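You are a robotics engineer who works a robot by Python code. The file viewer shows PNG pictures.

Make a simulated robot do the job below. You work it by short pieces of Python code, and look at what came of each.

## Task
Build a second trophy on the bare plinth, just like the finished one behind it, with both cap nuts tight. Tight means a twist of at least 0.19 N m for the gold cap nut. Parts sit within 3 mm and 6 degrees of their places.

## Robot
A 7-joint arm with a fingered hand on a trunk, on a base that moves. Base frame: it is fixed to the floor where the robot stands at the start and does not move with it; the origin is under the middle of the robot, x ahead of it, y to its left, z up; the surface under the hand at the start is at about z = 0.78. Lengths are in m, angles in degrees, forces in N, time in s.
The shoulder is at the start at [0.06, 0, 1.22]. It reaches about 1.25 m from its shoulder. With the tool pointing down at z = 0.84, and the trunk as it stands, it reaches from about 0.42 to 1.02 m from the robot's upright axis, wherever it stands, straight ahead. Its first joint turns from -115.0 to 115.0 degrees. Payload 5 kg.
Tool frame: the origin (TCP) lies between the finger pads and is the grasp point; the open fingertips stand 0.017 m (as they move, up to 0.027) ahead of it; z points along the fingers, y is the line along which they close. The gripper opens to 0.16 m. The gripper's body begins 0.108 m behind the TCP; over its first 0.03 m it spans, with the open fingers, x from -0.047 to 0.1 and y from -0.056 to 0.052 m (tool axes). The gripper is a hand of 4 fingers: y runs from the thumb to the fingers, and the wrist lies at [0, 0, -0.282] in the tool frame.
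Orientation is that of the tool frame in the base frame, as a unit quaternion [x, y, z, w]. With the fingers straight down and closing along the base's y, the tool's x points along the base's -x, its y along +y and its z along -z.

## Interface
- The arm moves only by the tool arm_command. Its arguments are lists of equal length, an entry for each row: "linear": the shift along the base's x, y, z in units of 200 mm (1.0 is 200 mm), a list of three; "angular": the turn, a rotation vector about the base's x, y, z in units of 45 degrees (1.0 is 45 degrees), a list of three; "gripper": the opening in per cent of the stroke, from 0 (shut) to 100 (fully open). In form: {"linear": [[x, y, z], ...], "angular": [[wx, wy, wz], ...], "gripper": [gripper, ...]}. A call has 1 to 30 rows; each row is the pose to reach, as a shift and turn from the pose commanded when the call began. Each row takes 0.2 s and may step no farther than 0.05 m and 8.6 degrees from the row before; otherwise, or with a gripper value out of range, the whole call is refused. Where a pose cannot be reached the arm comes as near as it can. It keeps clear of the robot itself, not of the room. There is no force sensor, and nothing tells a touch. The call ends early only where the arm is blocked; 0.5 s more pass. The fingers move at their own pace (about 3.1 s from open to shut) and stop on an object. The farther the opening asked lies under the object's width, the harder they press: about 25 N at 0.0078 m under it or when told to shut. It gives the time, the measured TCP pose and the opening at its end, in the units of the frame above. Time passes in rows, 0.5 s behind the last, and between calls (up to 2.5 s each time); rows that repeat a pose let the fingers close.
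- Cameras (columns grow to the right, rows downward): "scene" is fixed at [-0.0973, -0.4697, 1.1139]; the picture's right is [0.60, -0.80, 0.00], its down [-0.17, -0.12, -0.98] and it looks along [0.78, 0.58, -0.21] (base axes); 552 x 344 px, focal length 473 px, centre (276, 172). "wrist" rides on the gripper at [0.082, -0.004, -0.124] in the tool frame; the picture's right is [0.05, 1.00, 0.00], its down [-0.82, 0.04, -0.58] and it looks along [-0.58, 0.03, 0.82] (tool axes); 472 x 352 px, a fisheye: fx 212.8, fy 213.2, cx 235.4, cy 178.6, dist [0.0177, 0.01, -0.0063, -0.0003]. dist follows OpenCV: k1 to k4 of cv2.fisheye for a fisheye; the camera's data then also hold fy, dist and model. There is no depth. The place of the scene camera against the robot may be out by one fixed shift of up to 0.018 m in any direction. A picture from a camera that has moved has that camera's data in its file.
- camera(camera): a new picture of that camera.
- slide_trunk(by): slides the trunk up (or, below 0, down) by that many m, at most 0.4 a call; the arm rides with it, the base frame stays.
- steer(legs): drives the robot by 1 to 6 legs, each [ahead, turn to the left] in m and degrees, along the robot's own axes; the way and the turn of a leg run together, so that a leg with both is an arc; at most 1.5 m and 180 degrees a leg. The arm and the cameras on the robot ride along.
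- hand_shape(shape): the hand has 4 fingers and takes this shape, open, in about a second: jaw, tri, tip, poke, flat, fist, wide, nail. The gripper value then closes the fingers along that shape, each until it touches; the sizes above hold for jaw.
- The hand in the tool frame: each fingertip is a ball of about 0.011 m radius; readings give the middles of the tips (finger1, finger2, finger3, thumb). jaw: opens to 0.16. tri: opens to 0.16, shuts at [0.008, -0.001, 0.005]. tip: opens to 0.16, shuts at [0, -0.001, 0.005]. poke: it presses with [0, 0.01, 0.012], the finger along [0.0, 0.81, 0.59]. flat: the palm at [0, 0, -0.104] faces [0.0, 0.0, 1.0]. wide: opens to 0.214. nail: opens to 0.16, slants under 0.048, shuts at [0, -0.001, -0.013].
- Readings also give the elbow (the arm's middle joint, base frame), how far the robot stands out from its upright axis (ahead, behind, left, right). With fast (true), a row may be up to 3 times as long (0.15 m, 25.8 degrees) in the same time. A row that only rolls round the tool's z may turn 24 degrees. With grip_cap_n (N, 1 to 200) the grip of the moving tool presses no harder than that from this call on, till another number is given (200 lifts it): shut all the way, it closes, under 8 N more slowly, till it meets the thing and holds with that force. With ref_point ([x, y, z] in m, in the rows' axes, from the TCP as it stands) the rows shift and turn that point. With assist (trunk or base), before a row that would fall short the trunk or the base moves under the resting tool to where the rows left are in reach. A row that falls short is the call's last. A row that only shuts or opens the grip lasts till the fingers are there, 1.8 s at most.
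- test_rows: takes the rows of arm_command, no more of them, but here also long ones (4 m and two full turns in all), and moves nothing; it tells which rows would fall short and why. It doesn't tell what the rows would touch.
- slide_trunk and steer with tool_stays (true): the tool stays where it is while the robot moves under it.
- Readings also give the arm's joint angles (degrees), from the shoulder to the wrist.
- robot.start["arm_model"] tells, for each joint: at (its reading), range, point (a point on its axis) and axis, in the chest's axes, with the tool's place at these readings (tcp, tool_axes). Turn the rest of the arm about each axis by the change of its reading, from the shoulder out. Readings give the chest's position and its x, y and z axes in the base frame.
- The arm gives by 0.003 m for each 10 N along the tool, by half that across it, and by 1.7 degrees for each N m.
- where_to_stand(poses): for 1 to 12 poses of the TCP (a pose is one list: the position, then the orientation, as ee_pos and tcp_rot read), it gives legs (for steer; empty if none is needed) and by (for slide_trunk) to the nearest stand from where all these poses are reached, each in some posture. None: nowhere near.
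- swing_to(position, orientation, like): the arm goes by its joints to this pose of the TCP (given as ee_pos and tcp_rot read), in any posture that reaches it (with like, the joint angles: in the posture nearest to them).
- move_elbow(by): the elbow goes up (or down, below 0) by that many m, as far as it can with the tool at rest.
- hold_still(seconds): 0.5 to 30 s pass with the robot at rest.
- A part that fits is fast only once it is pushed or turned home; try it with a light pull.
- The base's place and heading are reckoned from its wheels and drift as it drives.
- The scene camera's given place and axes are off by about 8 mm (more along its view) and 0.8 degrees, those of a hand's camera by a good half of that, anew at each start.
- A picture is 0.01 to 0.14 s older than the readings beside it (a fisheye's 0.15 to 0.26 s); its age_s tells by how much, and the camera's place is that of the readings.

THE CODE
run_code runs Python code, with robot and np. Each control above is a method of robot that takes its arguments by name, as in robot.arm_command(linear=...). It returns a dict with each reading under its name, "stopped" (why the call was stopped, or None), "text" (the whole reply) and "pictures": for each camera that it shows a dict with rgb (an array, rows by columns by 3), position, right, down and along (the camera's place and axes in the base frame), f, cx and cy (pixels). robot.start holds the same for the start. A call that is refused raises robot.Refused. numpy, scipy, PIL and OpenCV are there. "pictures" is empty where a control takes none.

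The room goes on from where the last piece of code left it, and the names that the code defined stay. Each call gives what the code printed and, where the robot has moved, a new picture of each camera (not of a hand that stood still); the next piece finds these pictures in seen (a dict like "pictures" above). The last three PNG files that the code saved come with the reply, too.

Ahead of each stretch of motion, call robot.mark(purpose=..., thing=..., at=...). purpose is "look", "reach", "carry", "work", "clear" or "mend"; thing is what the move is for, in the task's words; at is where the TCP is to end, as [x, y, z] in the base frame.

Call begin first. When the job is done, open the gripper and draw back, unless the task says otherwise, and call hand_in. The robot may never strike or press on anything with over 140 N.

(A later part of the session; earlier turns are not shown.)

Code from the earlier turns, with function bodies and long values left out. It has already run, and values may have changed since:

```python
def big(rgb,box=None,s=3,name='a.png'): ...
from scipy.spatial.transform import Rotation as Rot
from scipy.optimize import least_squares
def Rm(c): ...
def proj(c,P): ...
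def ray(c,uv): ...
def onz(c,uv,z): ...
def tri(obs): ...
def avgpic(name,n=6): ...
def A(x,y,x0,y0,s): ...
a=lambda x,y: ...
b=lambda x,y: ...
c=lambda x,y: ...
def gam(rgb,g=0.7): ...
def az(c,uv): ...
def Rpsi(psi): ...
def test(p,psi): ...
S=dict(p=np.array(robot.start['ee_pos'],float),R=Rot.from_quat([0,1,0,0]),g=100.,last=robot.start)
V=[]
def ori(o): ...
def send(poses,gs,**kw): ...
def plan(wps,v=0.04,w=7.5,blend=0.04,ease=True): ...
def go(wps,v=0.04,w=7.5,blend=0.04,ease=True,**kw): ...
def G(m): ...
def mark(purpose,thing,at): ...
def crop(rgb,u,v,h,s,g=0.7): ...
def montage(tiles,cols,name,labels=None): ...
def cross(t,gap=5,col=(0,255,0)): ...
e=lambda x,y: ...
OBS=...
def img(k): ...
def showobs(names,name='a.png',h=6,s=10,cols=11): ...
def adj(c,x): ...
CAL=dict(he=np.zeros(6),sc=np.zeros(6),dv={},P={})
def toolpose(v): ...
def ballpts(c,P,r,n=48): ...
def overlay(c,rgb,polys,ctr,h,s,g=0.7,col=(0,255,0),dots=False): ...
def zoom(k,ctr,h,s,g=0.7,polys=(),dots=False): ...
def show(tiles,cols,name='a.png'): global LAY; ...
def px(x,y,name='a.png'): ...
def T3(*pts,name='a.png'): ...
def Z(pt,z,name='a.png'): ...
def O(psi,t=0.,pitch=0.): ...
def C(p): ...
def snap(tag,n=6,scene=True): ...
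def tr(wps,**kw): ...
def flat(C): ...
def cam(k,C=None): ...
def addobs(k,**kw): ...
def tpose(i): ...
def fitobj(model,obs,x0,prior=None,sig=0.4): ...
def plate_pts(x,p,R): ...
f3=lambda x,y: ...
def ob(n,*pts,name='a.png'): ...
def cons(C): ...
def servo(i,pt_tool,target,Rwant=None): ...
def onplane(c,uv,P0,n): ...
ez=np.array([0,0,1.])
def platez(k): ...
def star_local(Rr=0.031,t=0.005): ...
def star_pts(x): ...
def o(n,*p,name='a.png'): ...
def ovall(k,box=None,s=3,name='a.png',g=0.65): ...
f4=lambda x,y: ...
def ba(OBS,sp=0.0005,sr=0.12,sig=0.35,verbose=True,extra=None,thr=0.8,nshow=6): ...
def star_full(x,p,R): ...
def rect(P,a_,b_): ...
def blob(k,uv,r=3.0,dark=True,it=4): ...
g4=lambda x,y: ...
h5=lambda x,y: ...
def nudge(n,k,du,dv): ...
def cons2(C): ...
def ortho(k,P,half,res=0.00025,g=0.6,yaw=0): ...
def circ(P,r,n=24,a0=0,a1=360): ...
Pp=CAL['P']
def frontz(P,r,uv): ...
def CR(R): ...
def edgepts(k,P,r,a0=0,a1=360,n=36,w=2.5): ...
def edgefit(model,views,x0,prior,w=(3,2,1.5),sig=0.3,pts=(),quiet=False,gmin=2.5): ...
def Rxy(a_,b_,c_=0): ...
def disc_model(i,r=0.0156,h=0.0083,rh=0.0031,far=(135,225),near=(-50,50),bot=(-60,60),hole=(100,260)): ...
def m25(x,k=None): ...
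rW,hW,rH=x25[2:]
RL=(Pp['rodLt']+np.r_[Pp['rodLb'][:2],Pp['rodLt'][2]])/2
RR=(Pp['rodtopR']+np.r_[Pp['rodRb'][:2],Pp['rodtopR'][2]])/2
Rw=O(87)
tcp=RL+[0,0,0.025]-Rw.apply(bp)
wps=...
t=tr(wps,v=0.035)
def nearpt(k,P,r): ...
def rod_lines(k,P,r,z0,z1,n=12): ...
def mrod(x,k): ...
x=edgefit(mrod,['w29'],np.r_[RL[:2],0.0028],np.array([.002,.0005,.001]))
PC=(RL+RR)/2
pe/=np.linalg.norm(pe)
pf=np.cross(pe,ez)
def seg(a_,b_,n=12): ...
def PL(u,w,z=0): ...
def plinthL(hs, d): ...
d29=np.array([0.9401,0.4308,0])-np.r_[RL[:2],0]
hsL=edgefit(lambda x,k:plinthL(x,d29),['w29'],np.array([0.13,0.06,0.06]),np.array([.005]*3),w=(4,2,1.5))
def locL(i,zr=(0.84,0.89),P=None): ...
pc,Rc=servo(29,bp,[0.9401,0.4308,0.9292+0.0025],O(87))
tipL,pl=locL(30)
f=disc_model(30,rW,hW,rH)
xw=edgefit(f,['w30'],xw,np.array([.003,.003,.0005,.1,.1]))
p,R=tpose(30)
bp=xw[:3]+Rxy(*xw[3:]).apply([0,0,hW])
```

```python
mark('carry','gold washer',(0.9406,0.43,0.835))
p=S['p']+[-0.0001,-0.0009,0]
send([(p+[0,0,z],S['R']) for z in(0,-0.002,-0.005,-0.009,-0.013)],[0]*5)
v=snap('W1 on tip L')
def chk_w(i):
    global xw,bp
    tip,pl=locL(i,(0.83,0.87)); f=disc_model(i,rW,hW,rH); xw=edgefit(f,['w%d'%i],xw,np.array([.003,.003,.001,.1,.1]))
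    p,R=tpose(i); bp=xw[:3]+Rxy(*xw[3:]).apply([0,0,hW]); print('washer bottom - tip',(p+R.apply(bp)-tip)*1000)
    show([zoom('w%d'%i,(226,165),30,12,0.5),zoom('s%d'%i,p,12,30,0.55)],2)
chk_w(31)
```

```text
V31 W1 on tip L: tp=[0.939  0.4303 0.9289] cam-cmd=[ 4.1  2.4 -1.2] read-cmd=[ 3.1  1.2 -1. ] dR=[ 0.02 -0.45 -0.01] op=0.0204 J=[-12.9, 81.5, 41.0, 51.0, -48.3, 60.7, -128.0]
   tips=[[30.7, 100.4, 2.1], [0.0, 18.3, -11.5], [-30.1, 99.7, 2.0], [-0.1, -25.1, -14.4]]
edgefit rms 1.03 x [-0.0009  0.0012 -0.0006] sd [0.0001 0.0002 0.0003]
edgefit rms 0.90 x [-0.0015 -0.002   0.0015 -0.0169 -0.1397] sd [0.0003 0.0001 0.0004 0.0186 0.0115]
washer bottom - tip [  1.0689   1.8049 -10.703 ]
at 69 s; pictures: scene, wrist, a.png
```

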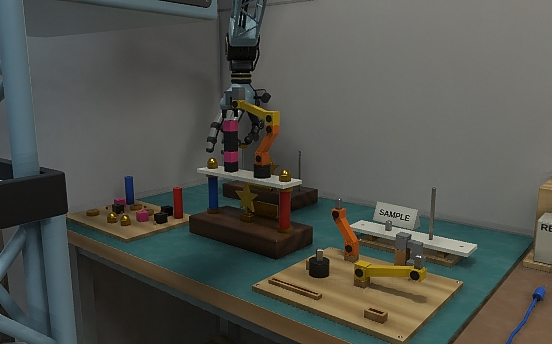

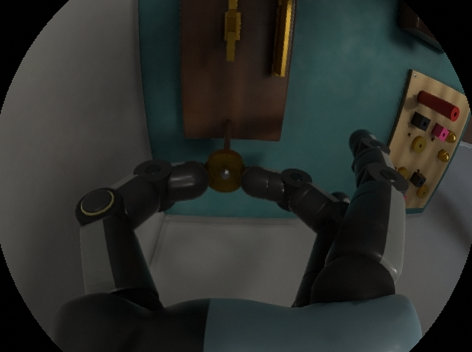

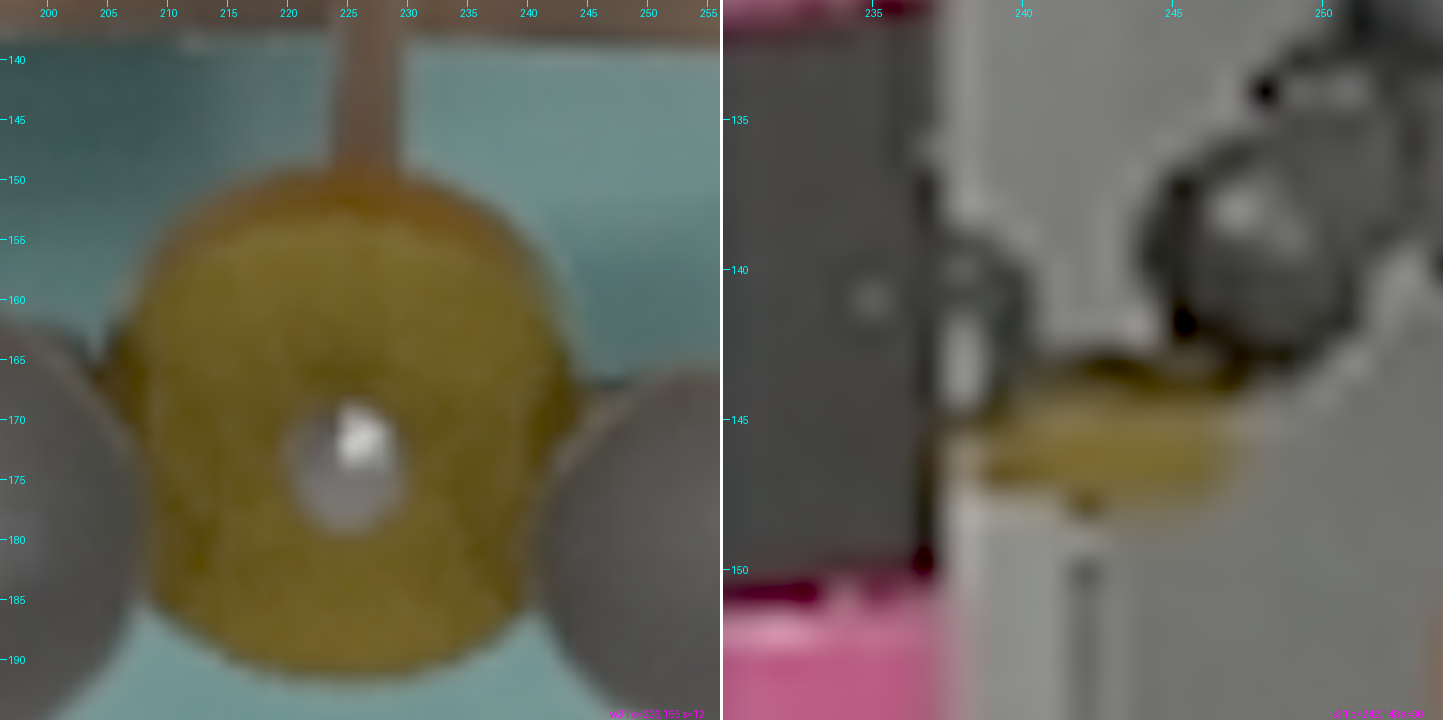

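```python
p,R=tpose(31); t_=onz(cam('w31'),(224.8,175.2),0.9292-0.0006); print(t_,R.inv().apply(t_-p)*1000)
d=t_-(p+R.apply([0.0,-0.0019,0.0])); d[2]=0; print(d)
p=S['p']+d
send([(p+[0,0,z],S['R']) for z in(-0.002,-0.008,-0.018,-0.03,-0.04)],[0]*5)
v=snap('W1 on rod L'); 
def chk_w(i):
    global xw,bp
    f=disc_model(i,rW,hW,rH); f2=lambda x,k:f(x)[:3]; xw=edgefit(f2,['w%d'%i],xw,np.array([.003,.003,.001,.1,.1]))
    p,R=tpose(i); bp=xw[:3]+Rxy(*xw[3:]).apply([0,0,hW]); print('washer centre',p+R.apply((bp+xw[:3])/2))
    show([zoom('w%d'%i,(226,165),45,8,0.5,polys=f2(xw,0),dots=True),zoom('s%d'%i,p,24,15,0.55)],2)
chk_w(32)
```

```text
[0.9407 0.4323 0.9286] [-2.0525 -1.5736  0.292 ]
[-0.0002  0.0021  0.    ]
V32 W1 on rod L: tp=[0.9397 0.4316 0.8897] cam-cmd=[ 5.   1.7 -0.3] read-cmd=[ 2.9  1.4 -0.2] dR=[-0.03 -0.49 -0.03] op=0.0203 J=[-14.0, 84.8, 40.1, 48.2, -48.4, 59.4, -128.8]
   tips=[[30.7, 100.4, 2.1], [0.0, 18.3, -11.5], [-30.1, 99.7, 2.0], [-0.1, -25.1, -14.4]]
edgefit rms 0.60 x [-0.0006 -0.002   0.0011 -0.0036  0.0046] sd [0.0003 0.0001 0.0005 0.0144 0.0097]
washer centre [0.9417 0.432  0.8838]
at 70 s; pictures: scene, wrist, a.png
```

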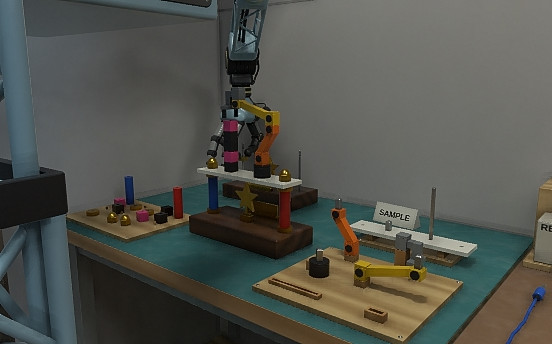

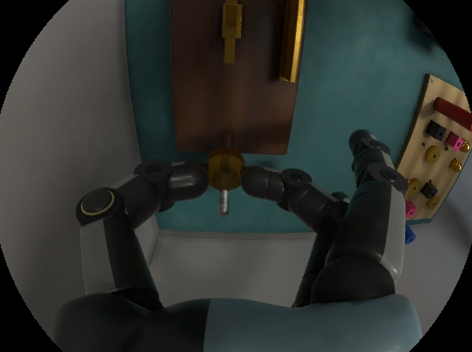

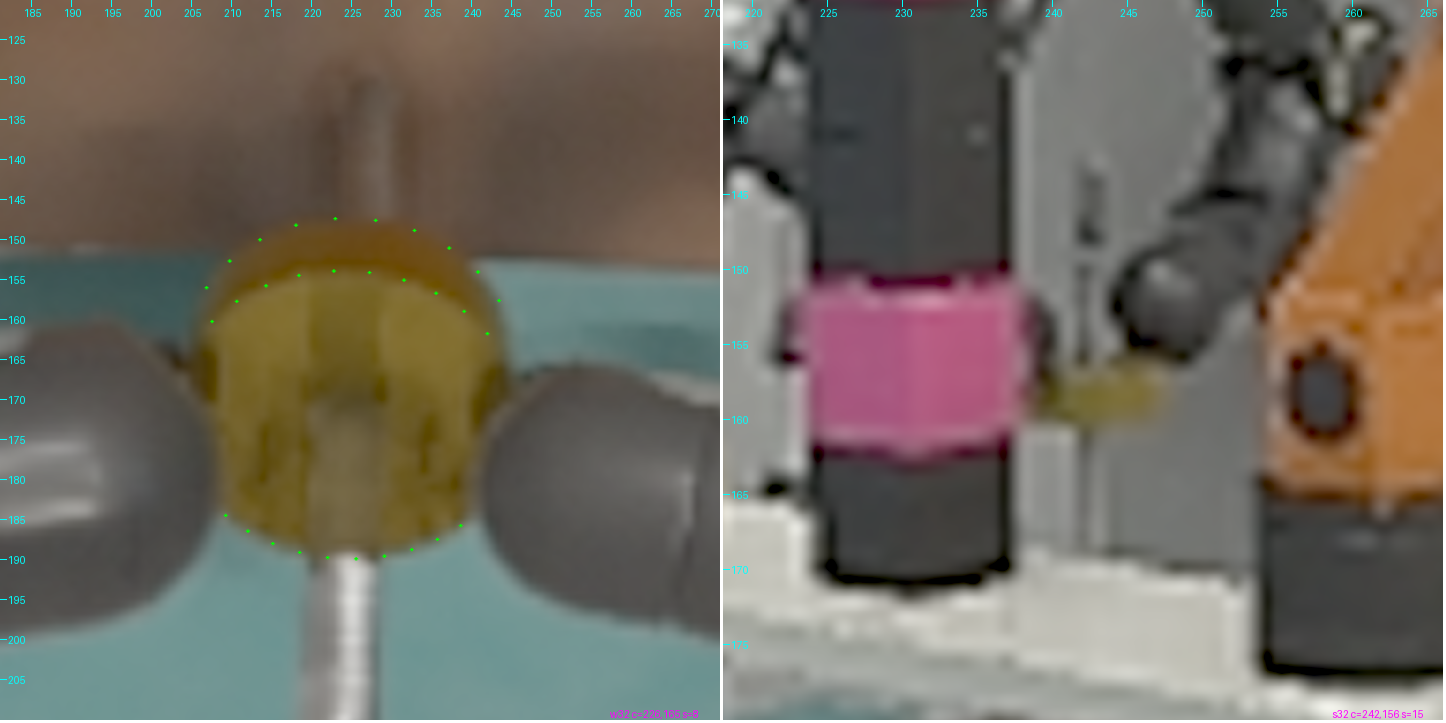

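```python
p=S['p']+[-0.0006,0,0]; dz=0.8315-V[32]['tp'][2]
send([(p+[0,0,dz*f_],S['R']) for f_ in(0.15,0.4,0.65,0.85,0.95,1.0)],[0]*6)
print(S['last']['ee_pos'],S['last']['fingertips'],S['last']['elbow'])
mark('clear','gold washer',(0.94,0.43,0.96))
p=S['p'].copy()
send([(p,S['R'])],[G(0.040)])
go([(p+[0,0,0.125],None,None)],v=0.035)
v=snap('W1 left')
show([zoom('w33',(226,125),40,9,0.5)],1)
```

```text
[0.9383, 0.4315, 0.8311] [[0.0307, 0.1004, 0.0021], [0.0, 0.0183, -0.0115], [-0.0301, 0.0997, 0.002], [-0.0001, -0.0251, -0.0144]] [0.6279, 0.1643, 1.3295]
V33 W1 left: tp=[0.9374 0.4318 0.9571] cam-cmd=[3.3 1.9 0.3] read-cmd=[1.4 1.7 0.6] dR=[-0.02 -0.59  0.11] op=0.0395 J=[-12.6, 78.5, 40.7, 53.2, -46.9, 61.4, -127.6]
   tips=[[30.5, 122.3, -12.2], [0.0, 29.6, -12.0], [-30.6, 123.3, -13.9], [0.0, -32.9, -14.2]]
at 75 s; pictures: scene, wrist, a.png
```

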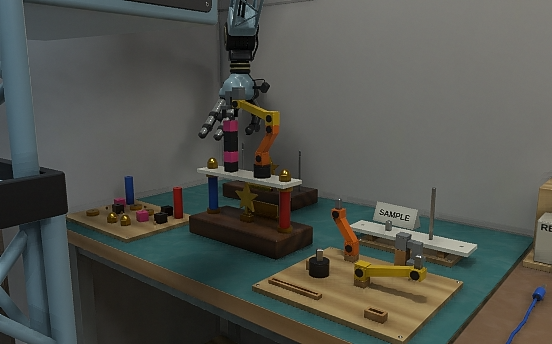

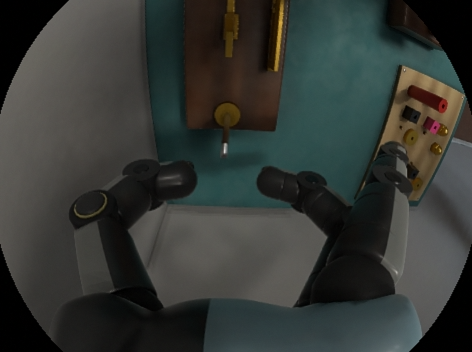

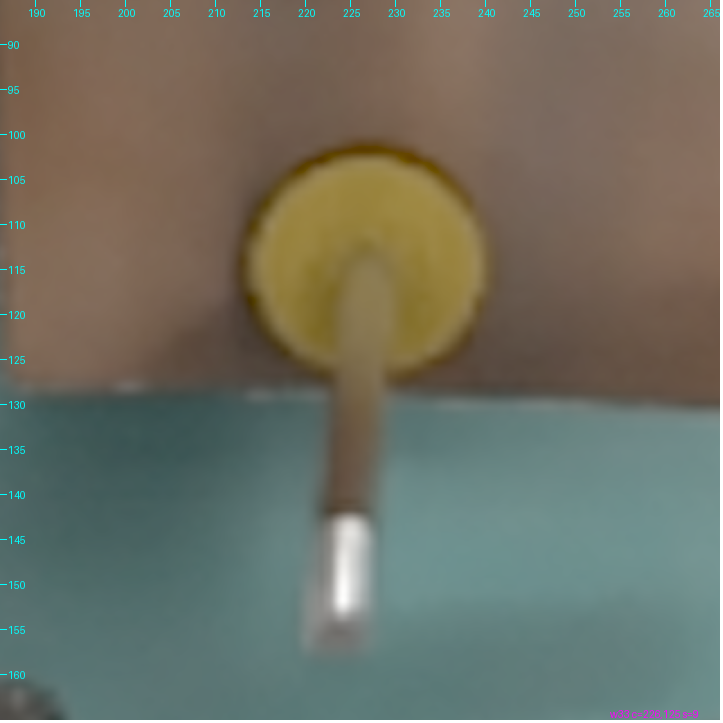

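```python
addobs('w31',rodLt=(224.8,175.2)); addobs('w33',rodLt=(223.4,155.3))
for k in('w33','w31','w24'):
    for n in('scrL2','red','scrL','K2','P1','W2'):
        if (k=='w24')==(n in('scrL','K2','P1','W2')):
            u=proj(cam(k),Pp[n])[0]; OBS[n][k]=blob(k,u,2.0 if k!='w24' else 3.2,dark=n[:3]!='scr')
T=[];L=[]
for n in OBS:
    for k,uv in OBS[n].items():
        if k in('w24','w31','w33'): T.append(cross(crop(img(k),*uv,6,10,.55),12));L.append(n+' '+k)
montage(T,12,'b.png',L)
def locW(i,P,z=0.7962):
    k='w%d'%i; u=cam(k)['position']-np.array(P); a0=np.degrees(np.arctan2(u[1],u[0]))
    def m(x,k=None):
        Q=np.r_[x[:2],z]; return [circ(Q,rW,12,a0+115,a0+245),circ(Q,rW,8,a0-45,a0+45),circ(Q-[0,0,hW],rW,10,a0-65,a0+65),circ(Q,rH,8,a0+80,a0+280)]
    x=edgefit(m,[k],np.array(P[:2]),np.array([.004,.004]),w=(5,3,1.5)); return np.r_[x,z],m(x)
S['off']=np.array([0.003,0.0015,-0.002]); Roff=Rot.from_rotvec(np.radians([-0.1,-0.3,0.25]))
W=Pp['W4']+[-0.0005,0.001,0]; Rw=O(93); tcp=np.r_[W[:2],0.796]-Rw.apply([0,-0.0015,0])
wps=[((0.72,0.49,0.975),None,None),(C(tcp+[0,-0.005,0.13]),CR(Rw),None),(C(tcp+[0,0,0.05]),None,None),(C(tcp+[0,0,0.012]),None,None)]
t=tr(wps);print(t)
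if t.startswith('every'):
    mark('reach','gold washer',tcp)
    go(wps,blend=0.06)
    v=snap('above W4'); print(S['last']['elbow'])
    Wm,pl=locW(34,W); p,R=tpose(34); print(Wm,R.inv().apply(Wm-p))
    show([zoom('w34',(215,160),70,5,0.55,polys=pl,dots=True),zoom('s34',v['tp']+[0,0,0.01],35,10,0.55)],2)
```

```text
every row is in reach
V34 above W4: tp=[0.5243 0.564  0.8085] cam-cmd=[ 2.9 -0.5 -1.5] read-cmd=[ 2.4 -1.2 -1.5] dR=[ 0.04 -0.12  0.26] op=0.0395 J=[-35.9, 73.1, 28.6, 92.6, -60.9, 31.4, -81.0]
   tips=[[30.5, 122.3, -12.2], [0.0, 29.6, -12.0], [-30.6, 123.3, -13.9], [0.0, -32.9, -14.2]]
[0.5429, 0.3053, 1.4725]
edgefit rms 0.47 x [0.5273 0.5675] sd [0.0001 0.0001]
[0.5273 0.5675 0.7962] [-0.0033 -0.0032  0.0123]
at 78 s; pictures: scene, wrist, b.png, a.png
```

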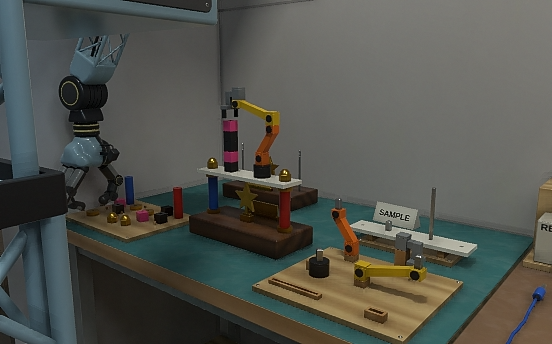

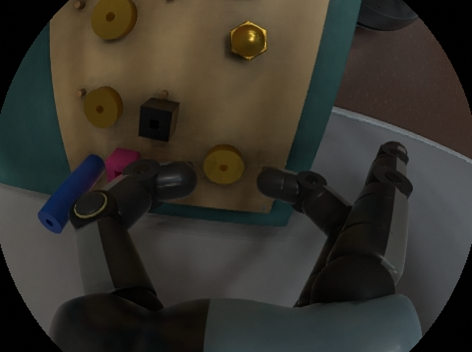

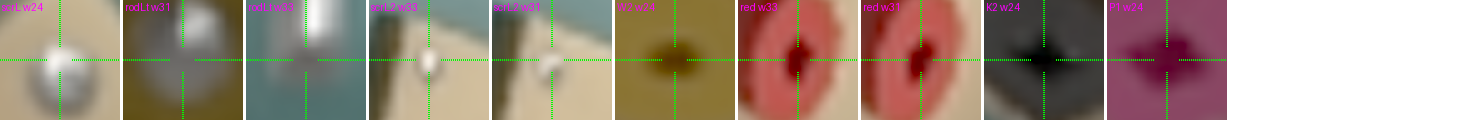

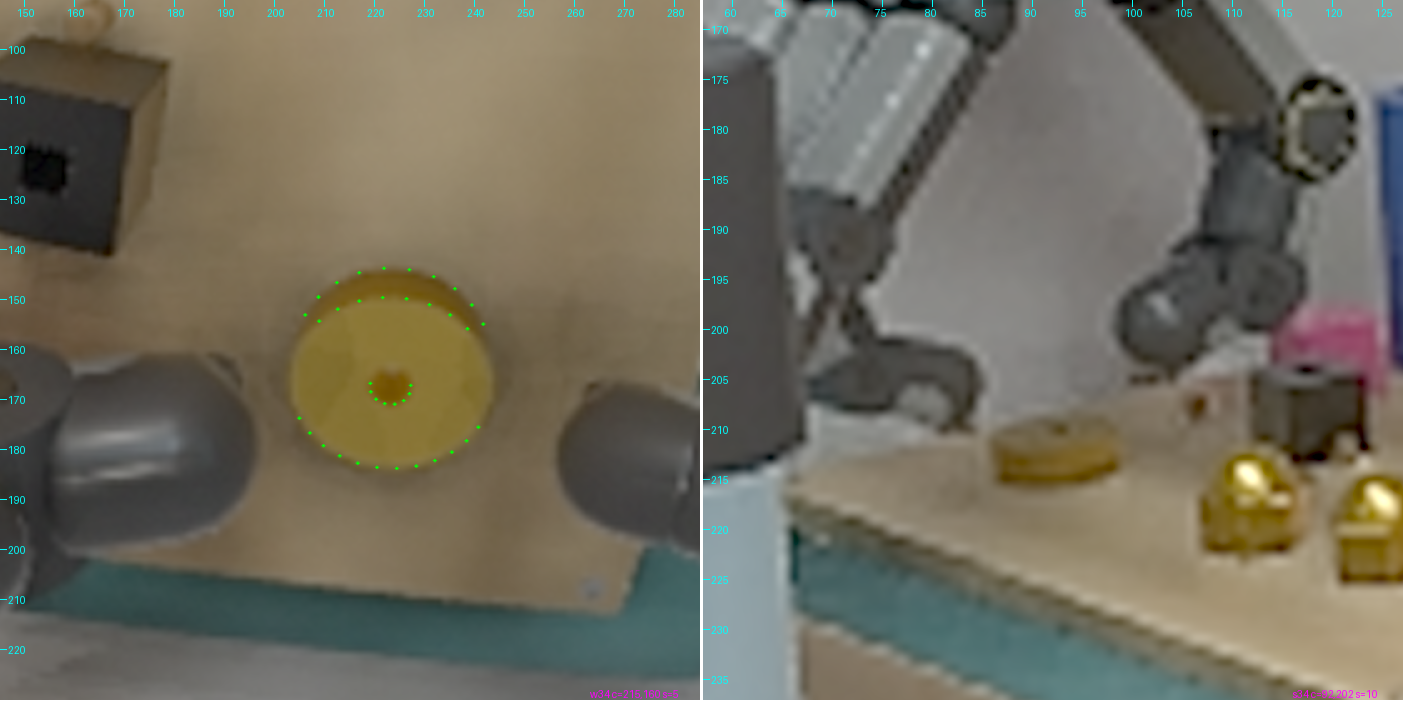

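```python
nudge('scrL','w24',.2,1.3)
addobs('w34',W4=proj(cam('w34'),Wm)[0],K3=(154,124.3))
addobs('w24',W1=proj(cam('w24'),locW(24,Pp['W1'])[0])[0]); addobs('w25',W1=proj(cam('w25'),locW(25,Pp['W1'])[0])[0])
ba(OBS,extra=cons2,verbose=['W2','W3','W4','red','blue','rodtopR','rodLt','rodLb'],thr=1.2,nshow=5)
Wm,pl=locW(34,Pp['W4'],Pp['W4'][2]); 
pc,Rc=servo(34,[0.0,-0.0015,0],[Wm[0],Wm[1],0.790],O(93))
go([(pc+[0,0,0.008],Rc,None),(pc,Rc,None)],v=0.008,blend=0.004,ease=False)
v=snap('at W4')
Wm,pl=locW(35,Wm,Pp['W4'][2]); p,R=tpose(35); print(Wm,R.inv().apply(Wm-p))
show([zoom('w35',(215,170),50,7,0.55,polys=pl,dots=True),zoom('s35',v['tp']+[0,0,0.01],25,14,0.55)],2)
```

```text
edgefit rms 0.88 x [0.5195 0.3865] sd [0.0001 0.0001]
edgefit rms 0.59 x [0.5183 0.3864] sd [0.0001 0.0001]
cost 239.4 dof 242 drift [ 0.4  -0.75  0.11]
he [ 3.91 -2.63 -2.94 -0.4   0.6   0.01] sd [0.3  1.41 2.01 0.07 0.06 0.06]
sc [  3.1   -4.85 -17.15   0.66  -0.19   0.07] sd [1.74 2.99 1.56 0.1  0.09 0.08]
w24 world shift [ 0.1 -0.2  0. ] [ 0.01 -0.04  0.01]
w25 world shift [ 0.6 -0.1  0.3] [-0.06 -0.09 -0.  ]
w31 world shift [ 0.2 -0.2 -0. ] [ 0.03 -0.   -0.01]
w33 world shift [-0.4 -0.3 -0.9] [ 0.03 -0.14  0.  ]
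w34 world shift [-0.5 -0.  -0.1] [0.   0.08 0.02]
rodtopR [0.9305 0.2202 0.9297] [0.5 0.6 2.4] 6 
sd2 [0.6596 0.0315 0.9196] [0.8 0.6 2.5] 5 {'w6': [-1.3, -0.7]}
rodLb [0.9413 0.4311 0.8181] [0.5 0.5 2.5] 4 {'w22': [1.3, 0.1]}
rodLt [0.9408 0.4307 0.9296] [0.4 0.3 2.4] 7 {'w22': [1.3, 1.0]}
rodRb [0.9309 0.2208 0.818 ] [0.6 0.6 2.5] 4 {'w0': [-0.4, -1.3]}
W2 [0.6091 0.4588 0.796 ] [0.6 0.7 2.6] 3 
W3 [0.6224 0.5238 0.796 ] [0.7 0.9 2.6] 2 
W4 [0.5265 0.5669 0.796 ] [0.5 0.8 2.6] 3 
red [0.6363 0.3764 0.8613] [0.5 0.4 2.5] 6 
blue [0.6456 0.5799 0.8613] [0.6 0.7 2.5] 3 
edgefit rms 0.44 x [0.5265 0.5669] sd [0.0001 0.0001]
V35 at W4: tp=[0.5256 0.5679 0.7899] cam-cmd=[ 2.7  0.5 -1.7] read-cmd=[ 3.1  1.1 -1.1] dR=[-0.26 -0.12  0.18] op=0.0395 J=[-36.8, 75.0, 27.9, 90.5, -61.1, 31.4, -81.1]
   tips=[[30.5, 122.3, -12.2], [0.0, 29.6, -12.0], [-30.6, 123.3, -13.9], [0.0, -32.9, -14.2]]
edgefit rms 0.60 x [0.5249 0.5666] sd [0.0001 0.0001]
[0.5249 0.5666 0.796 ] [ 0.0012  0.0007 -0.0061]
at 79 s; pictures: scene, wrist, a.png
```

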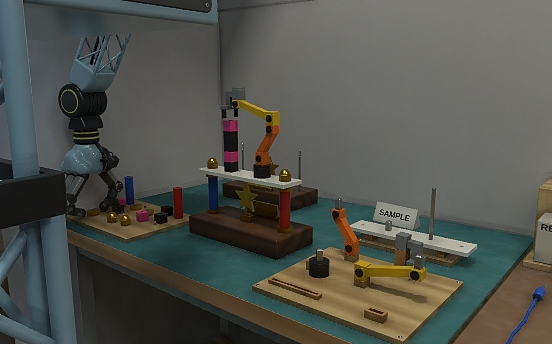

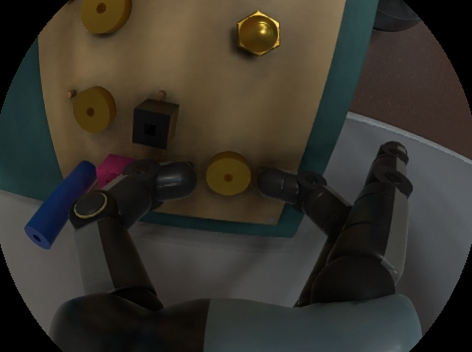

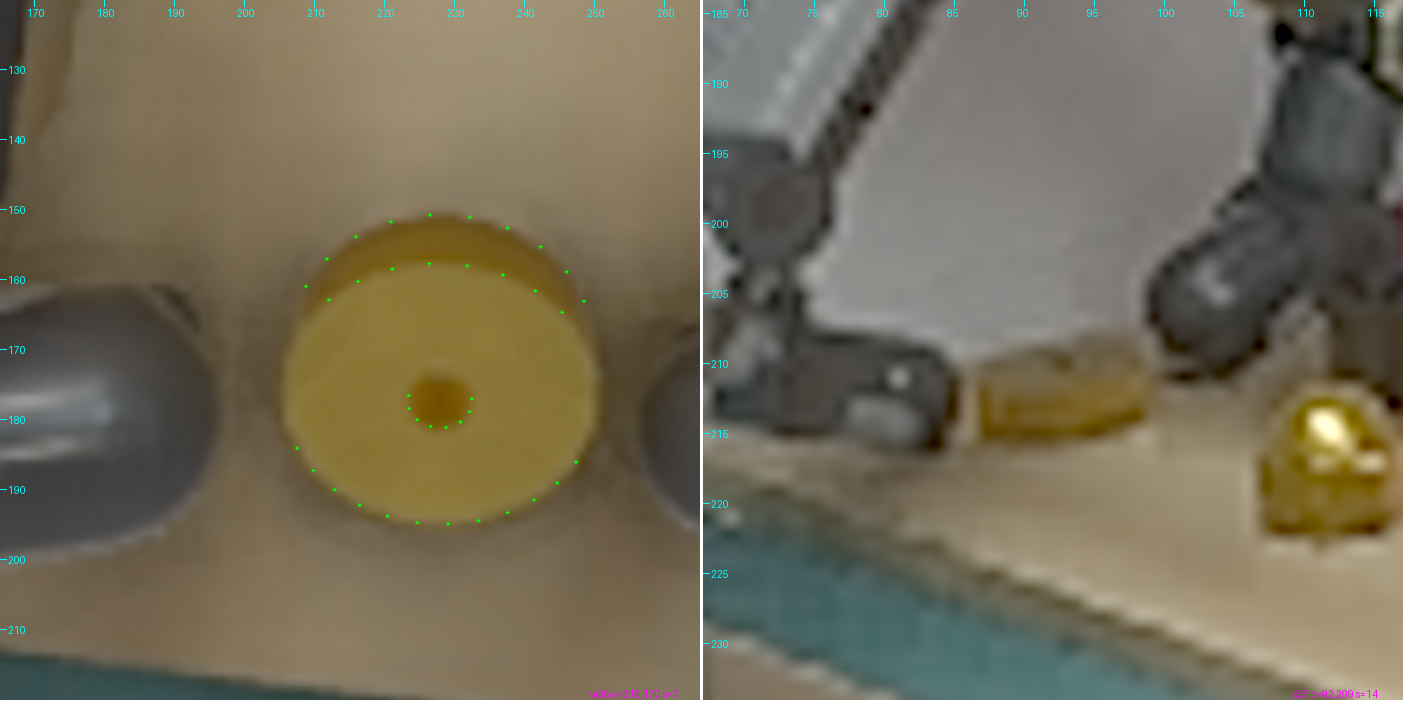

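```python
d=R.apply([0.0003,0.0021,0]); d[2]=-0.001
p1=S['p']+d
send([(p1,S['R']),(p1,S['R'])],[S['g'],0],grip_cap_n=5)
print(S['last']['opening'],S['last']['fingertips'])
mark('carry','gold washer',(0.9305,0.22,0.832))
p=S['p'].copy()
send([(p+[0,0,z],S['R']) for z in(0.005,0.013,0.021,0.035,0.055)],[0]*5)
v=snap('W4 lifted')
f=disc_model(36,rW,hW,rH); xw=edgefit(f,['w36'],np.array([0.0005,-0.0015,-0.001,0,0]),np.array([.003,.003,.003,.2,.2]),w=(4,2,1.5)); print(np.degrees(xw[3:]))
show([zoom('w36',(226,170),35,10,0.55,polys=f(xw),dots=True),zoom('s36',v['tp'],25,14,0.55)],2)
```

```text
0.0255 [[0.0291, 0.1124, -0.0049], [-0.0008, 0.022, -0.0128], [-0.03, 0.1102, -0.0032], [0.0006, -0.0267, -0.013]]
V36 W4 lifted: tp=[0.5243 0.5711 0.8436] cam-cmd=[ 3.5  4.1 -2. ] read-cmd=[ 1.3  2.6 -2.6] dR=[-0.09 -0.27  0.23] op=0.0197 J=[-35.7, 70.0, 29.9, 94.0, -59.1, 33.4, -81.7]
   tips=[[29.5, 110.2, -2.9], [0.4, 20.7, -12.4], [-29.9, 103.7, 0.6], [0.1, -23.8, -12.6]]
edgefit rms 0.47 x [ 0.0011 -0.0012 -0.0004 -0.0225  0.0051] sd [0.0003 0.0001 0.0005 0.0153 0.0109]
[-1.2909  0.2902]
at 82 s; pictures: scene, wrist, a.png
```

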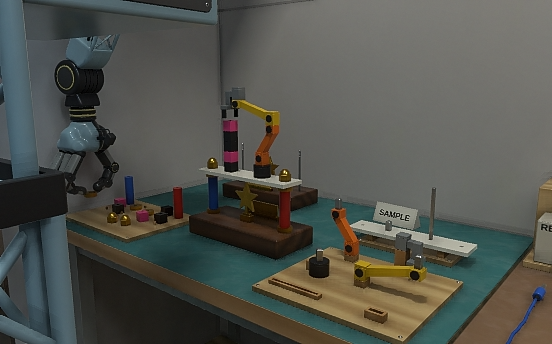

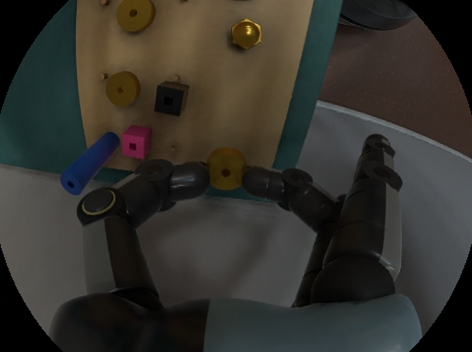

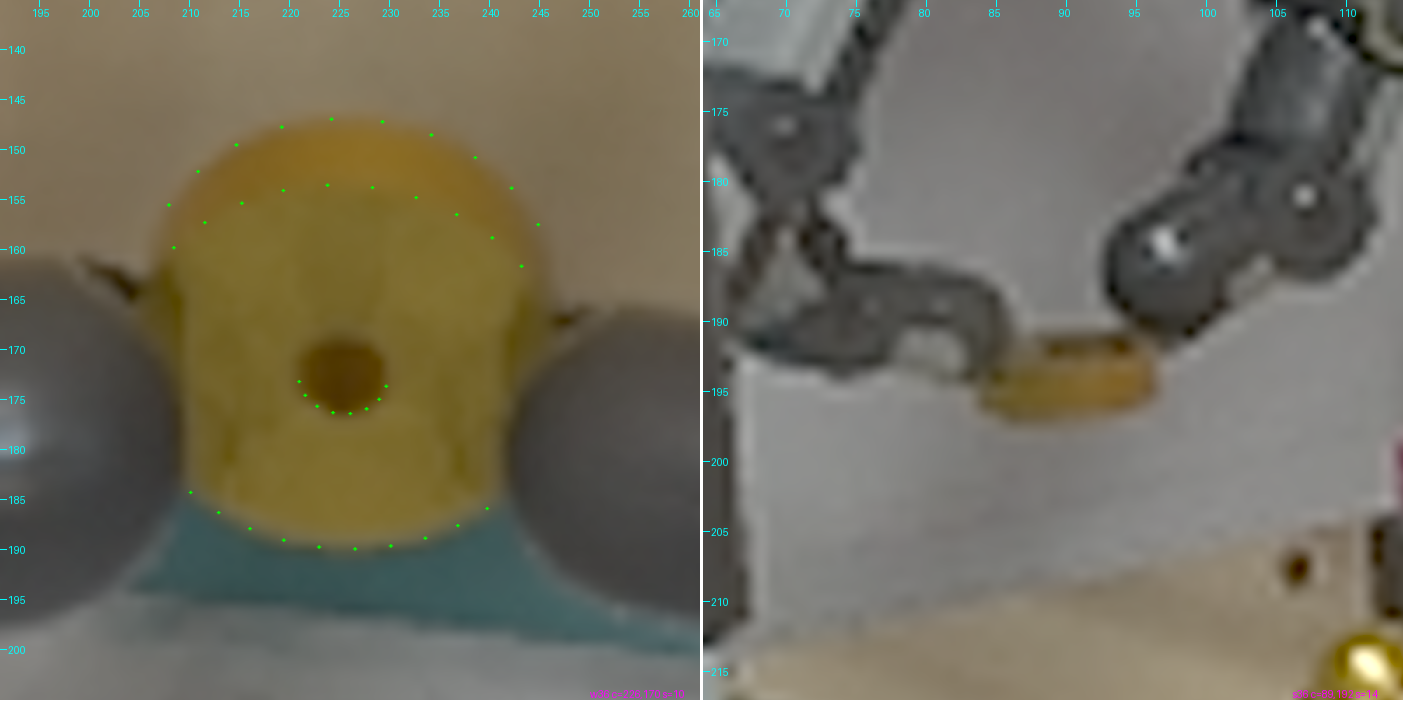

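```python
Pp=CAL['P']; RL=Pp['rodLt'].copy(); RR=Pp['rodtopR'].copy()
S['off']=np.array([0.0035,0.0005,-0.001]); Roff=Rot.from_rotvec(np.radians([-0.05,-0.4,0.1]))
Rw=O(87); bp=xw[:3]+[0,0,hW]
tcp=RR+[0,0,0.036]-Rw.apply(bp)
wps=[((0.53,0.56,0.93),None,None),((0.76,0.47,1.0),None,None),(C(tcp+[-0.01,0.03,0.03]),CR(Rw),None),(C(tcp),None,None)]
t=tr(wps,v=0.035);print(t)
if t.startswith('every'):
    go(wps,v=0.035,blend=0.05)
    v=snap('W4 over rod R')
    show([zoom('w37',(226,140),60,6,0.5),zoom('s37',RR+[0,0,.015],18,20,0.55)],2)
```

```text
every row is in reach
V37 W4 over rod R: tp=[0.9297 0.2242 0.9741] cam-cmd=[ 3.8  3.3 -1.8] read-cmd=[ 4.2  2.9 -2. ] dR=[-0.01 -0.31  0.35] op=0.0198 J=[6.3, 68.7, 39.6, 76.0, -48.4, 52.6, -132.2]
   tips=[[29.5, 110.2, -2.9], [0.4, 20.7, -12.4], [-29.9, 103.7, 0.6], [0.1, -23.8, -12.6]]
at 87 s; pictures: scene, wrist, a.png
```

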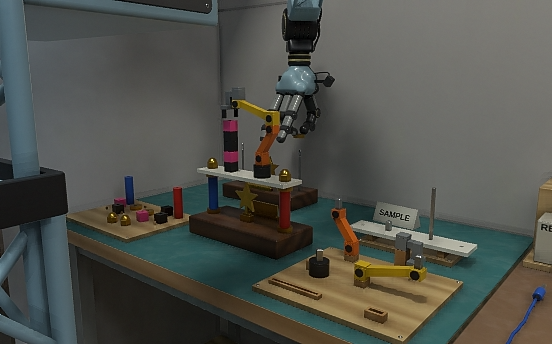

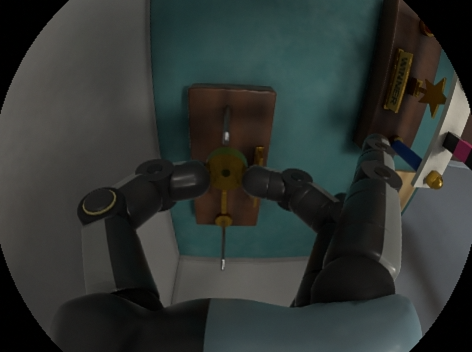

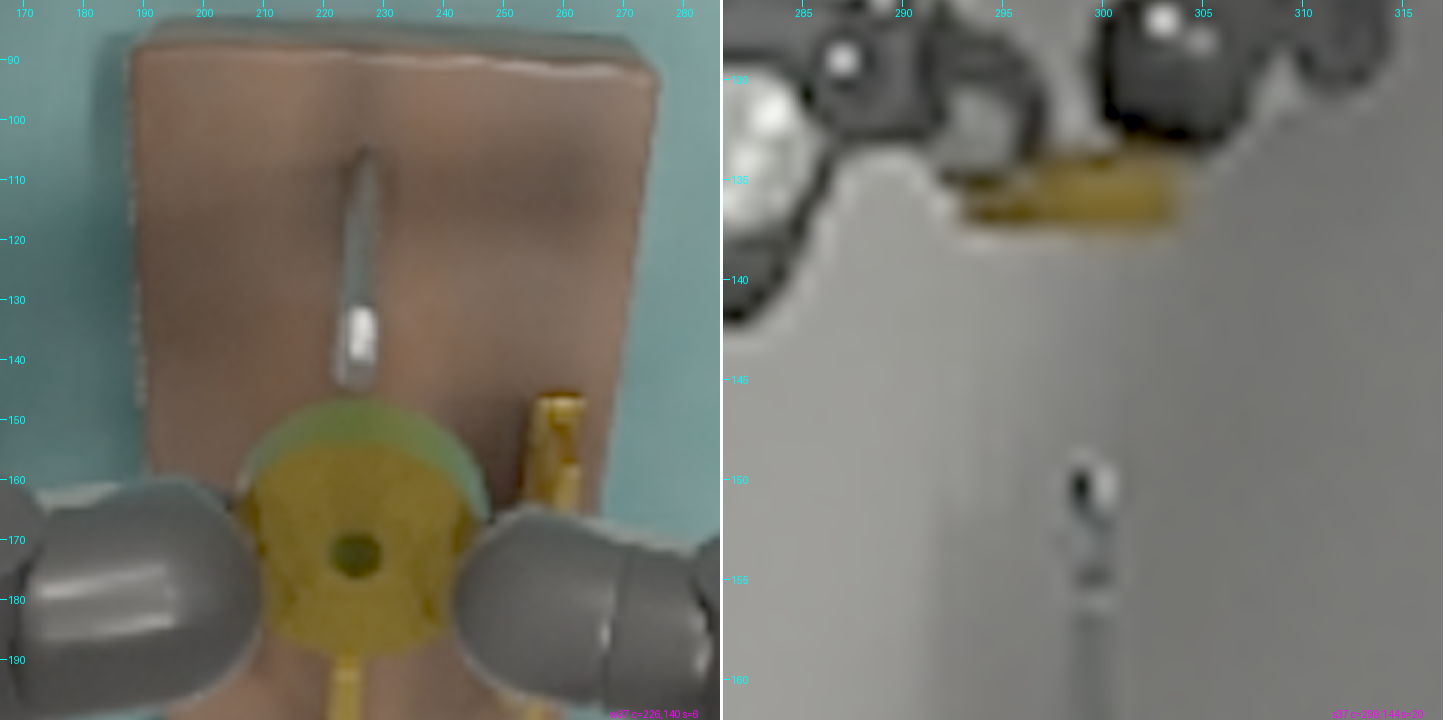

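```python
addobs('w37',rodtopR=(225.0,142.3),rodLt=(222.6,268.6))
t37=onz(cam('w37'),(225.0,142.3),RR[2]); print(t37,RR)
def plinthR(hs,d):
    return [seg(PL(-.05,-hs[0],-.04),PL(.05,-hs[0],-.04))+d,seg(PL(hs[1],-.12),PL(hs[1],-.06))+d,seg(PL(-hs[2],-.12),PL(-hs[2],-.06))+d]
hsR=edgefit(lambda x,k:plinthR(x,t37-RR),['w37'],np.array([0.13,0.0553,0.0633]),np.array([.005]*3),w=(3,2,1.5))
def locR(i,zr=(0.83,0.88),d0=np.zeros(3)):
    k='w%d'%i
    m=lambda x,k:plinthR(hsR,x)+rod_lines(k,np.r_[RR[:2]+x[:2],0.9],0.0026,zr[0]+x[2],zr[1]+x[2],6)
    d=edgefit(m,[k],d0,np.array([.002,.002,.0006])); return RR+d,m(d,k)
print(locR(37)[0])
def inhand_w(i):
    global xw,bp
    f=disc_model(i,rW,hW,rH); x0=xw.copy(); x0[2]=0.0002
    xw=edgefit(f,['w%d'%i],x0,np.array([.003,.003,.0004,.1,.1])); bp=xw[:3]+Rxy(*xw[3:]).apply([0,0,hW]); p,R=tpose(i); return p+R.apply(bp),f(xw)
print(inhand_w(37)[0])
pc,Rc=servo(37,bp,t37+[0,0,0.0025],O(87))
go([(pc+[0,0,0.008],Rc,None),(pc,Rc,None)],v=0.015,blend=0.004,ease=False)
v=snap('W4 at tip R')
tip,pl=locR(38); wb,pl2=inhand_w(38); print('washer bottom - tip',(wb-tip)*1000)
show([zoom('w38',(226,130),60,6,0.5,polys=pl+pl2,dots=True),zoom('s38',RR,12,30,0.55)],2)
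```

```text
[0.9324 0.2209 0.9297] [0.9305 0.2202 0.9297]
edgefit rms 0.62 x [0.1299 0.0539 0.0634] sd [0.0001 0.0001 0.0001]
edgefit rms 0.86 x [0.0019 0.0008 0.    ] sd [0.0001 0.0002 0.0004]
[0.9325 0.2209 0.9297]
edgefit rms 0.71 x [ 0.001  -0.0013 -0.0001 -0.024   0.0204] sd [0.0002 0.0001 0.0003 0.0152 0.0086]
[0.9307 0.2229 0.9645]
V38 W4 at tip R: tp=[0.93   0.2205 0.9426] cam-cmd=[ 2.4  1.6 -0.9] read-cmd=[ 0.8  2.5 -2.4] dR=[ 0.   -0.38  0.08] op=0.0198 J=[5.7, 70.9, 38.2, 75.3, -49.2, 50.6, -131.5]
   tips=[[29.5, 110.2, -2.9], [0.4, 20.7, -12.4], [-29.9, 103.7, 0.6], [0.1, -23.8, -12.6]]
edgefit rms 0.99 x [ 0.0018  0.0012 -0.002 ] sd [0.0001 0.0002 0.0004]
edgefit rms 0.58 x [ 0.001  -0.0013 -0.0001 -0.0278  0.0143] sd [0.0002 0.0001 0.0003 0.0138 0.0086]
washer bottom - tip [-1.4206 -1.9876  5.4036]
at 88 s; pictures: scene, wrist, a.png
```

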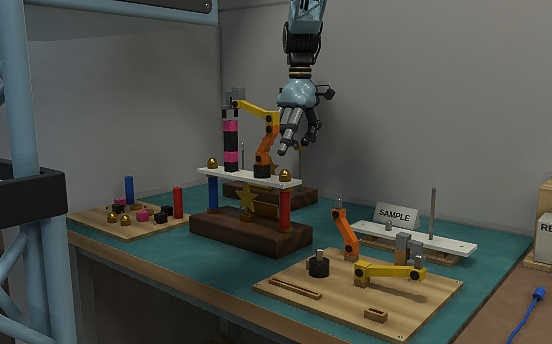

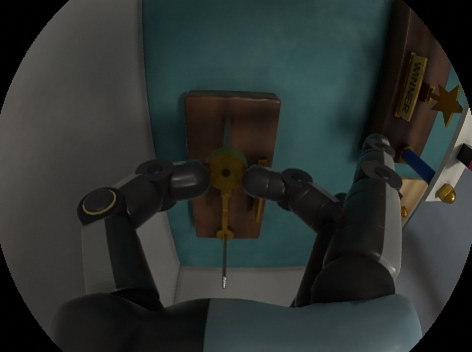

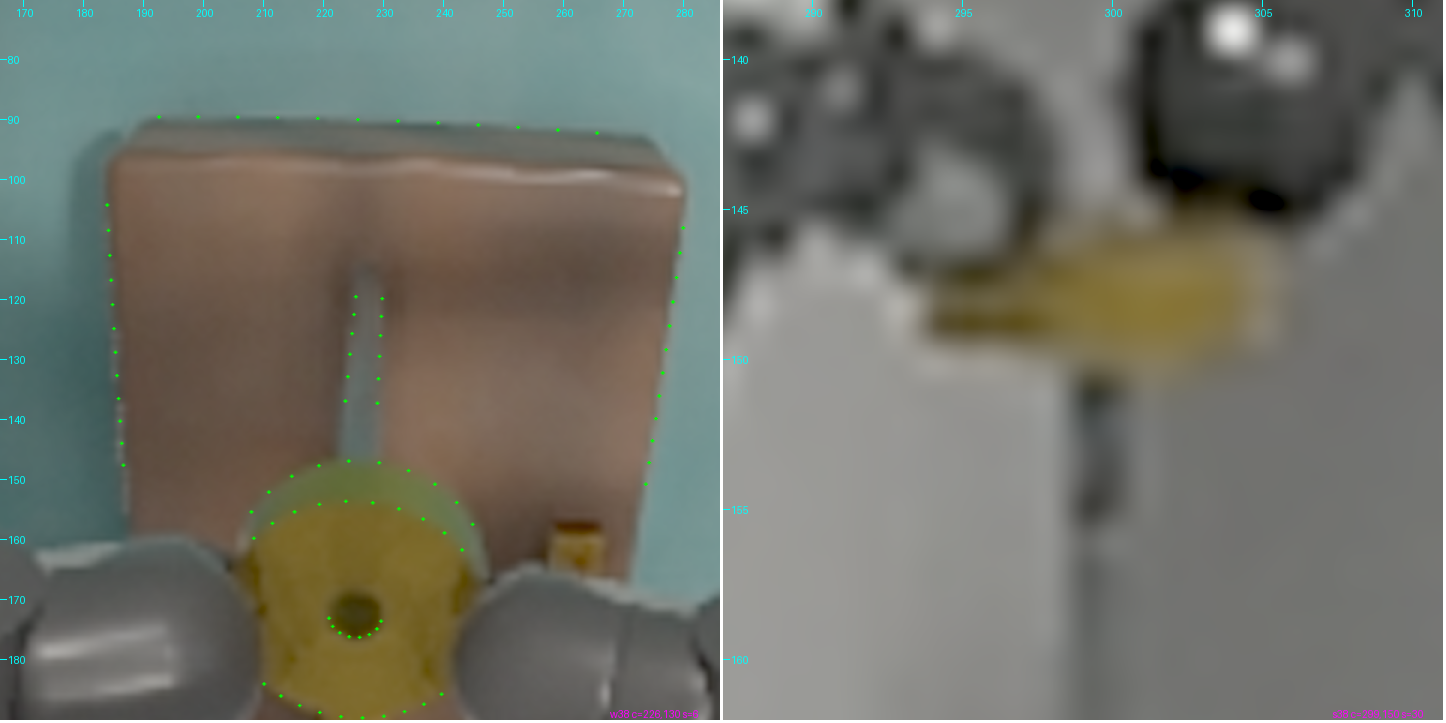

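```python
def locR(i,zr=(0.83,0.88),d0=np.zeros(3)):
    k='w%d'%i
    m=lambda x,k:plinthR(hsR,x)+rod_lines(k,np.r_[RR[:2]+x[:2],0.9],0.0026,zr[0]+x[2],zr[1]+x[2],10)
    d=edgefit(m,[k],d0,np.array([.002,.002,.0001]),quiet=True); return RR+d,m(d,k)
print(locR(38)[0])
p=S['p']+[0.0014,0.0018,-0.0015]
send([(p,S['R'])],[0])
v=snap('W4 at tip R 2')
tip,pl=locR(39); wb,pl2=inhand_w(39); print(tip,'washer bottom - tip',(wb-tip)*1000)
```

```text
[0.9325 0.2209 0.9296]
V39 W4 at tip R 2: tp=[0.9304 0.2216 0.9398] cam-cmd=[ 1.3  0.9 -2.2] read-cmd=[ 1.   0.4 -2. ] dR=[ 0.05 -0.22  0.01] op=0.0198 J=[5.5, 71.2, 38.2, 74.8, -49.2, 50.8, -131.7]
   tips=[[29.5, 110.2, -2.9], [0.4, 20.7, -12.4], [-29.9, 103.7, 0.6], [0.1, -23.8, -12.6]]
edgefit rms 0.59 x [ 0.001  -0.0013 -0.0002 -0.0216  0.017 ] sd [0.0002 0.0001 0.0003 0.0143 0.0086]
[0.9313 0.2214 0.9296] washer bottom - tip [ 0.0785 -1.033   0.7281]
at 88 s; pictures: scene, wrist
```

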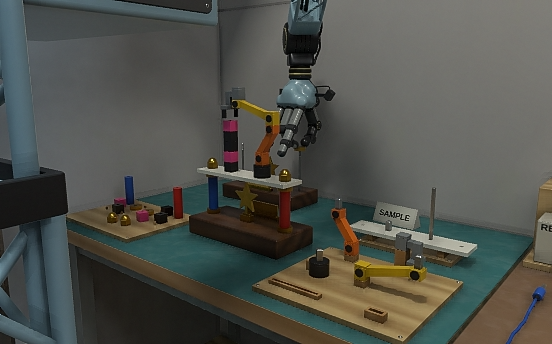

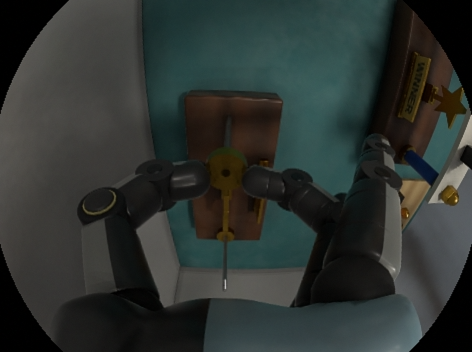

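```python
p=S['p']+[0,0.0011,0]
send([(p+[0,0,z],S['R']) for z in(0,-0.002,-0.005,-0.009,-0.014)],[0]*5)
v=snap('W4 on tip R')
wb,pl2=inhand_w(40)
show([zoom('w40',(226,170),30,12,0.5),zoom('s40',RR,12,30,0.55)],2)
```

```text
V40 W4 on tip R: tp=[0.9317 0.2226 0.9269] cam-cmd=[ 2.7  0.8 -1.1] read-cmd=[ 1.   1.7 -1.4] dR=[ 0.03 -0.33  0.07] op=0.02 J=[5.1, 72.3, 37.8, 73.9, -49.4, 50.3, -131.7]
   tips=[[29.5, 110.2, -2.9], [0.0, 21.3, -11.7], [-29.9, 103.7, 0.6], [-0.3, -23.1, -12.1]]
edgefit rms 0.93 x [ 0.002  -0.0001 -0.      0.0076  0.1322] sd [0.0002 0.0001 0.0003 0.0128 0.0074]
at 89 s; pictures: scene, wrist, a.png
```

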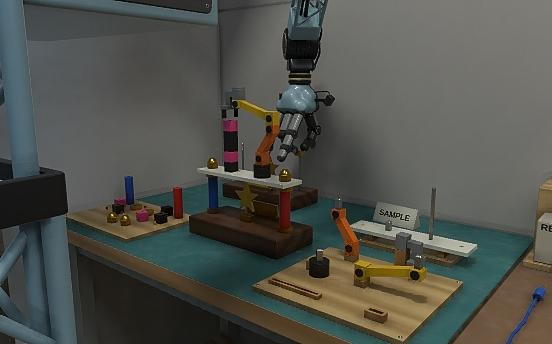

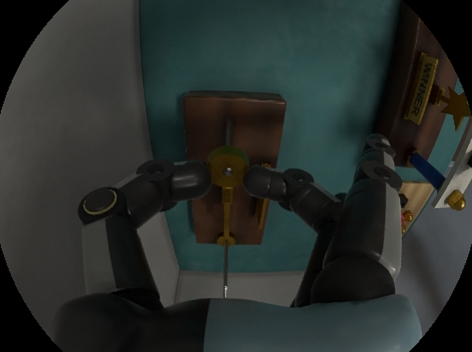

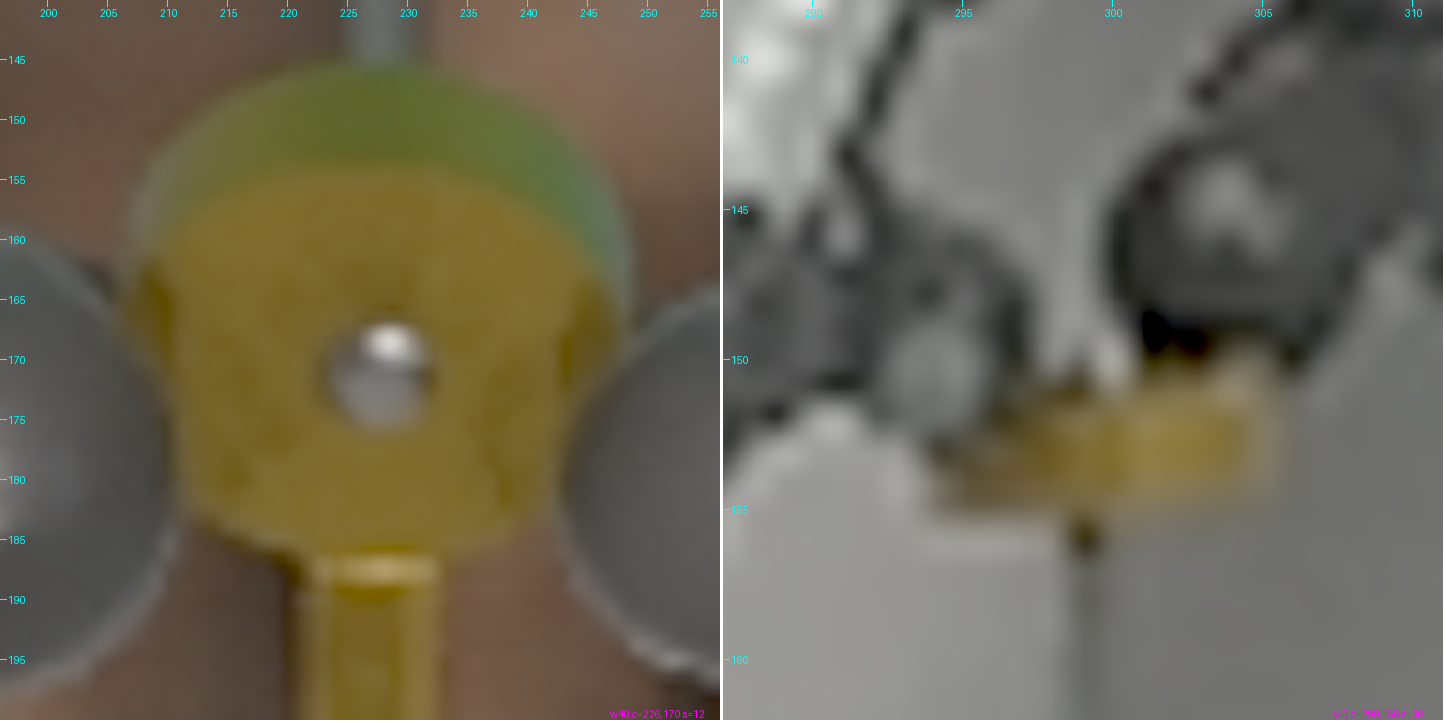

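```python
p=S['p']+[-0.0012,-0.0017,0]; dz=0.8315-V[40]['tp'][2]
send([(p+[0,0,dz*f_],S['R']) for f_ in(0.02,0.08,0.2,0.4,0.6,0.8,0.93,1.0)],[0]*8)
v=snap('W4 down R',scene=False); wb,pl2=inhand_w(41); print(wb)
if wb[2]<0.825:
    mark('clear','gold washer',(0.93,0.22,0.96))
    p=S['p'].copy()
    send([(p,S['R'])],[G(0.040)])
    go([(p+[0,0,0.125],None,None)],v=0.035)
    v=snap('W4 left')
    show([zoom('w41',(226,170),40,9,0.5),zoom('w42',(226,125),40,9,0.5)],2)
```

```text
V41 W4 down R: tp=[0.9314 0.2229 0.8342] cam-cmd=[3.6 2.8 1.5] read-cmd=[ 1.9  1.4 -0. ] dR=[ 0.04 -0.31  0.06] op=0.0197 J=[2.8, 80.0, 34.7, 68.8, -51.0, 46.3, -132.1]
   tips=[[29.5, 110.2, -2.9], [-0.2, 20.5, -12.1], [-29.9, 103.7, 0.6], [-0.3, -23.1, -12.1]]
edgefit rms 0.76 x [ 0.0023 -0.     -0.0001  0.0081 -0.0107] sd [0.0002 0.0001 0.0003 0.0138 0.0088]
[0.9314 0.2207 0.8246]
V42 W4 left: tp=[0.9307 0.2221 0.9556] cam-cmd=[ 2.8  2.  -2.1] read-cmd=[ 2.4  2.4 -1.2] dR=[-0.04 -0.38  0.11] op=0.039 J=[5.7, 70.0, 38.5, 75.2, -48.5, 51.4, -131.9]
   tips=[[29.9, 123.8, -14.5], [-0.2, 29.7, -10.9], [-29.7, 124.8, -15.0], [0.0, -32.8, -13.9]]
at 95 s; pictures: scene, wrist, a.png
```

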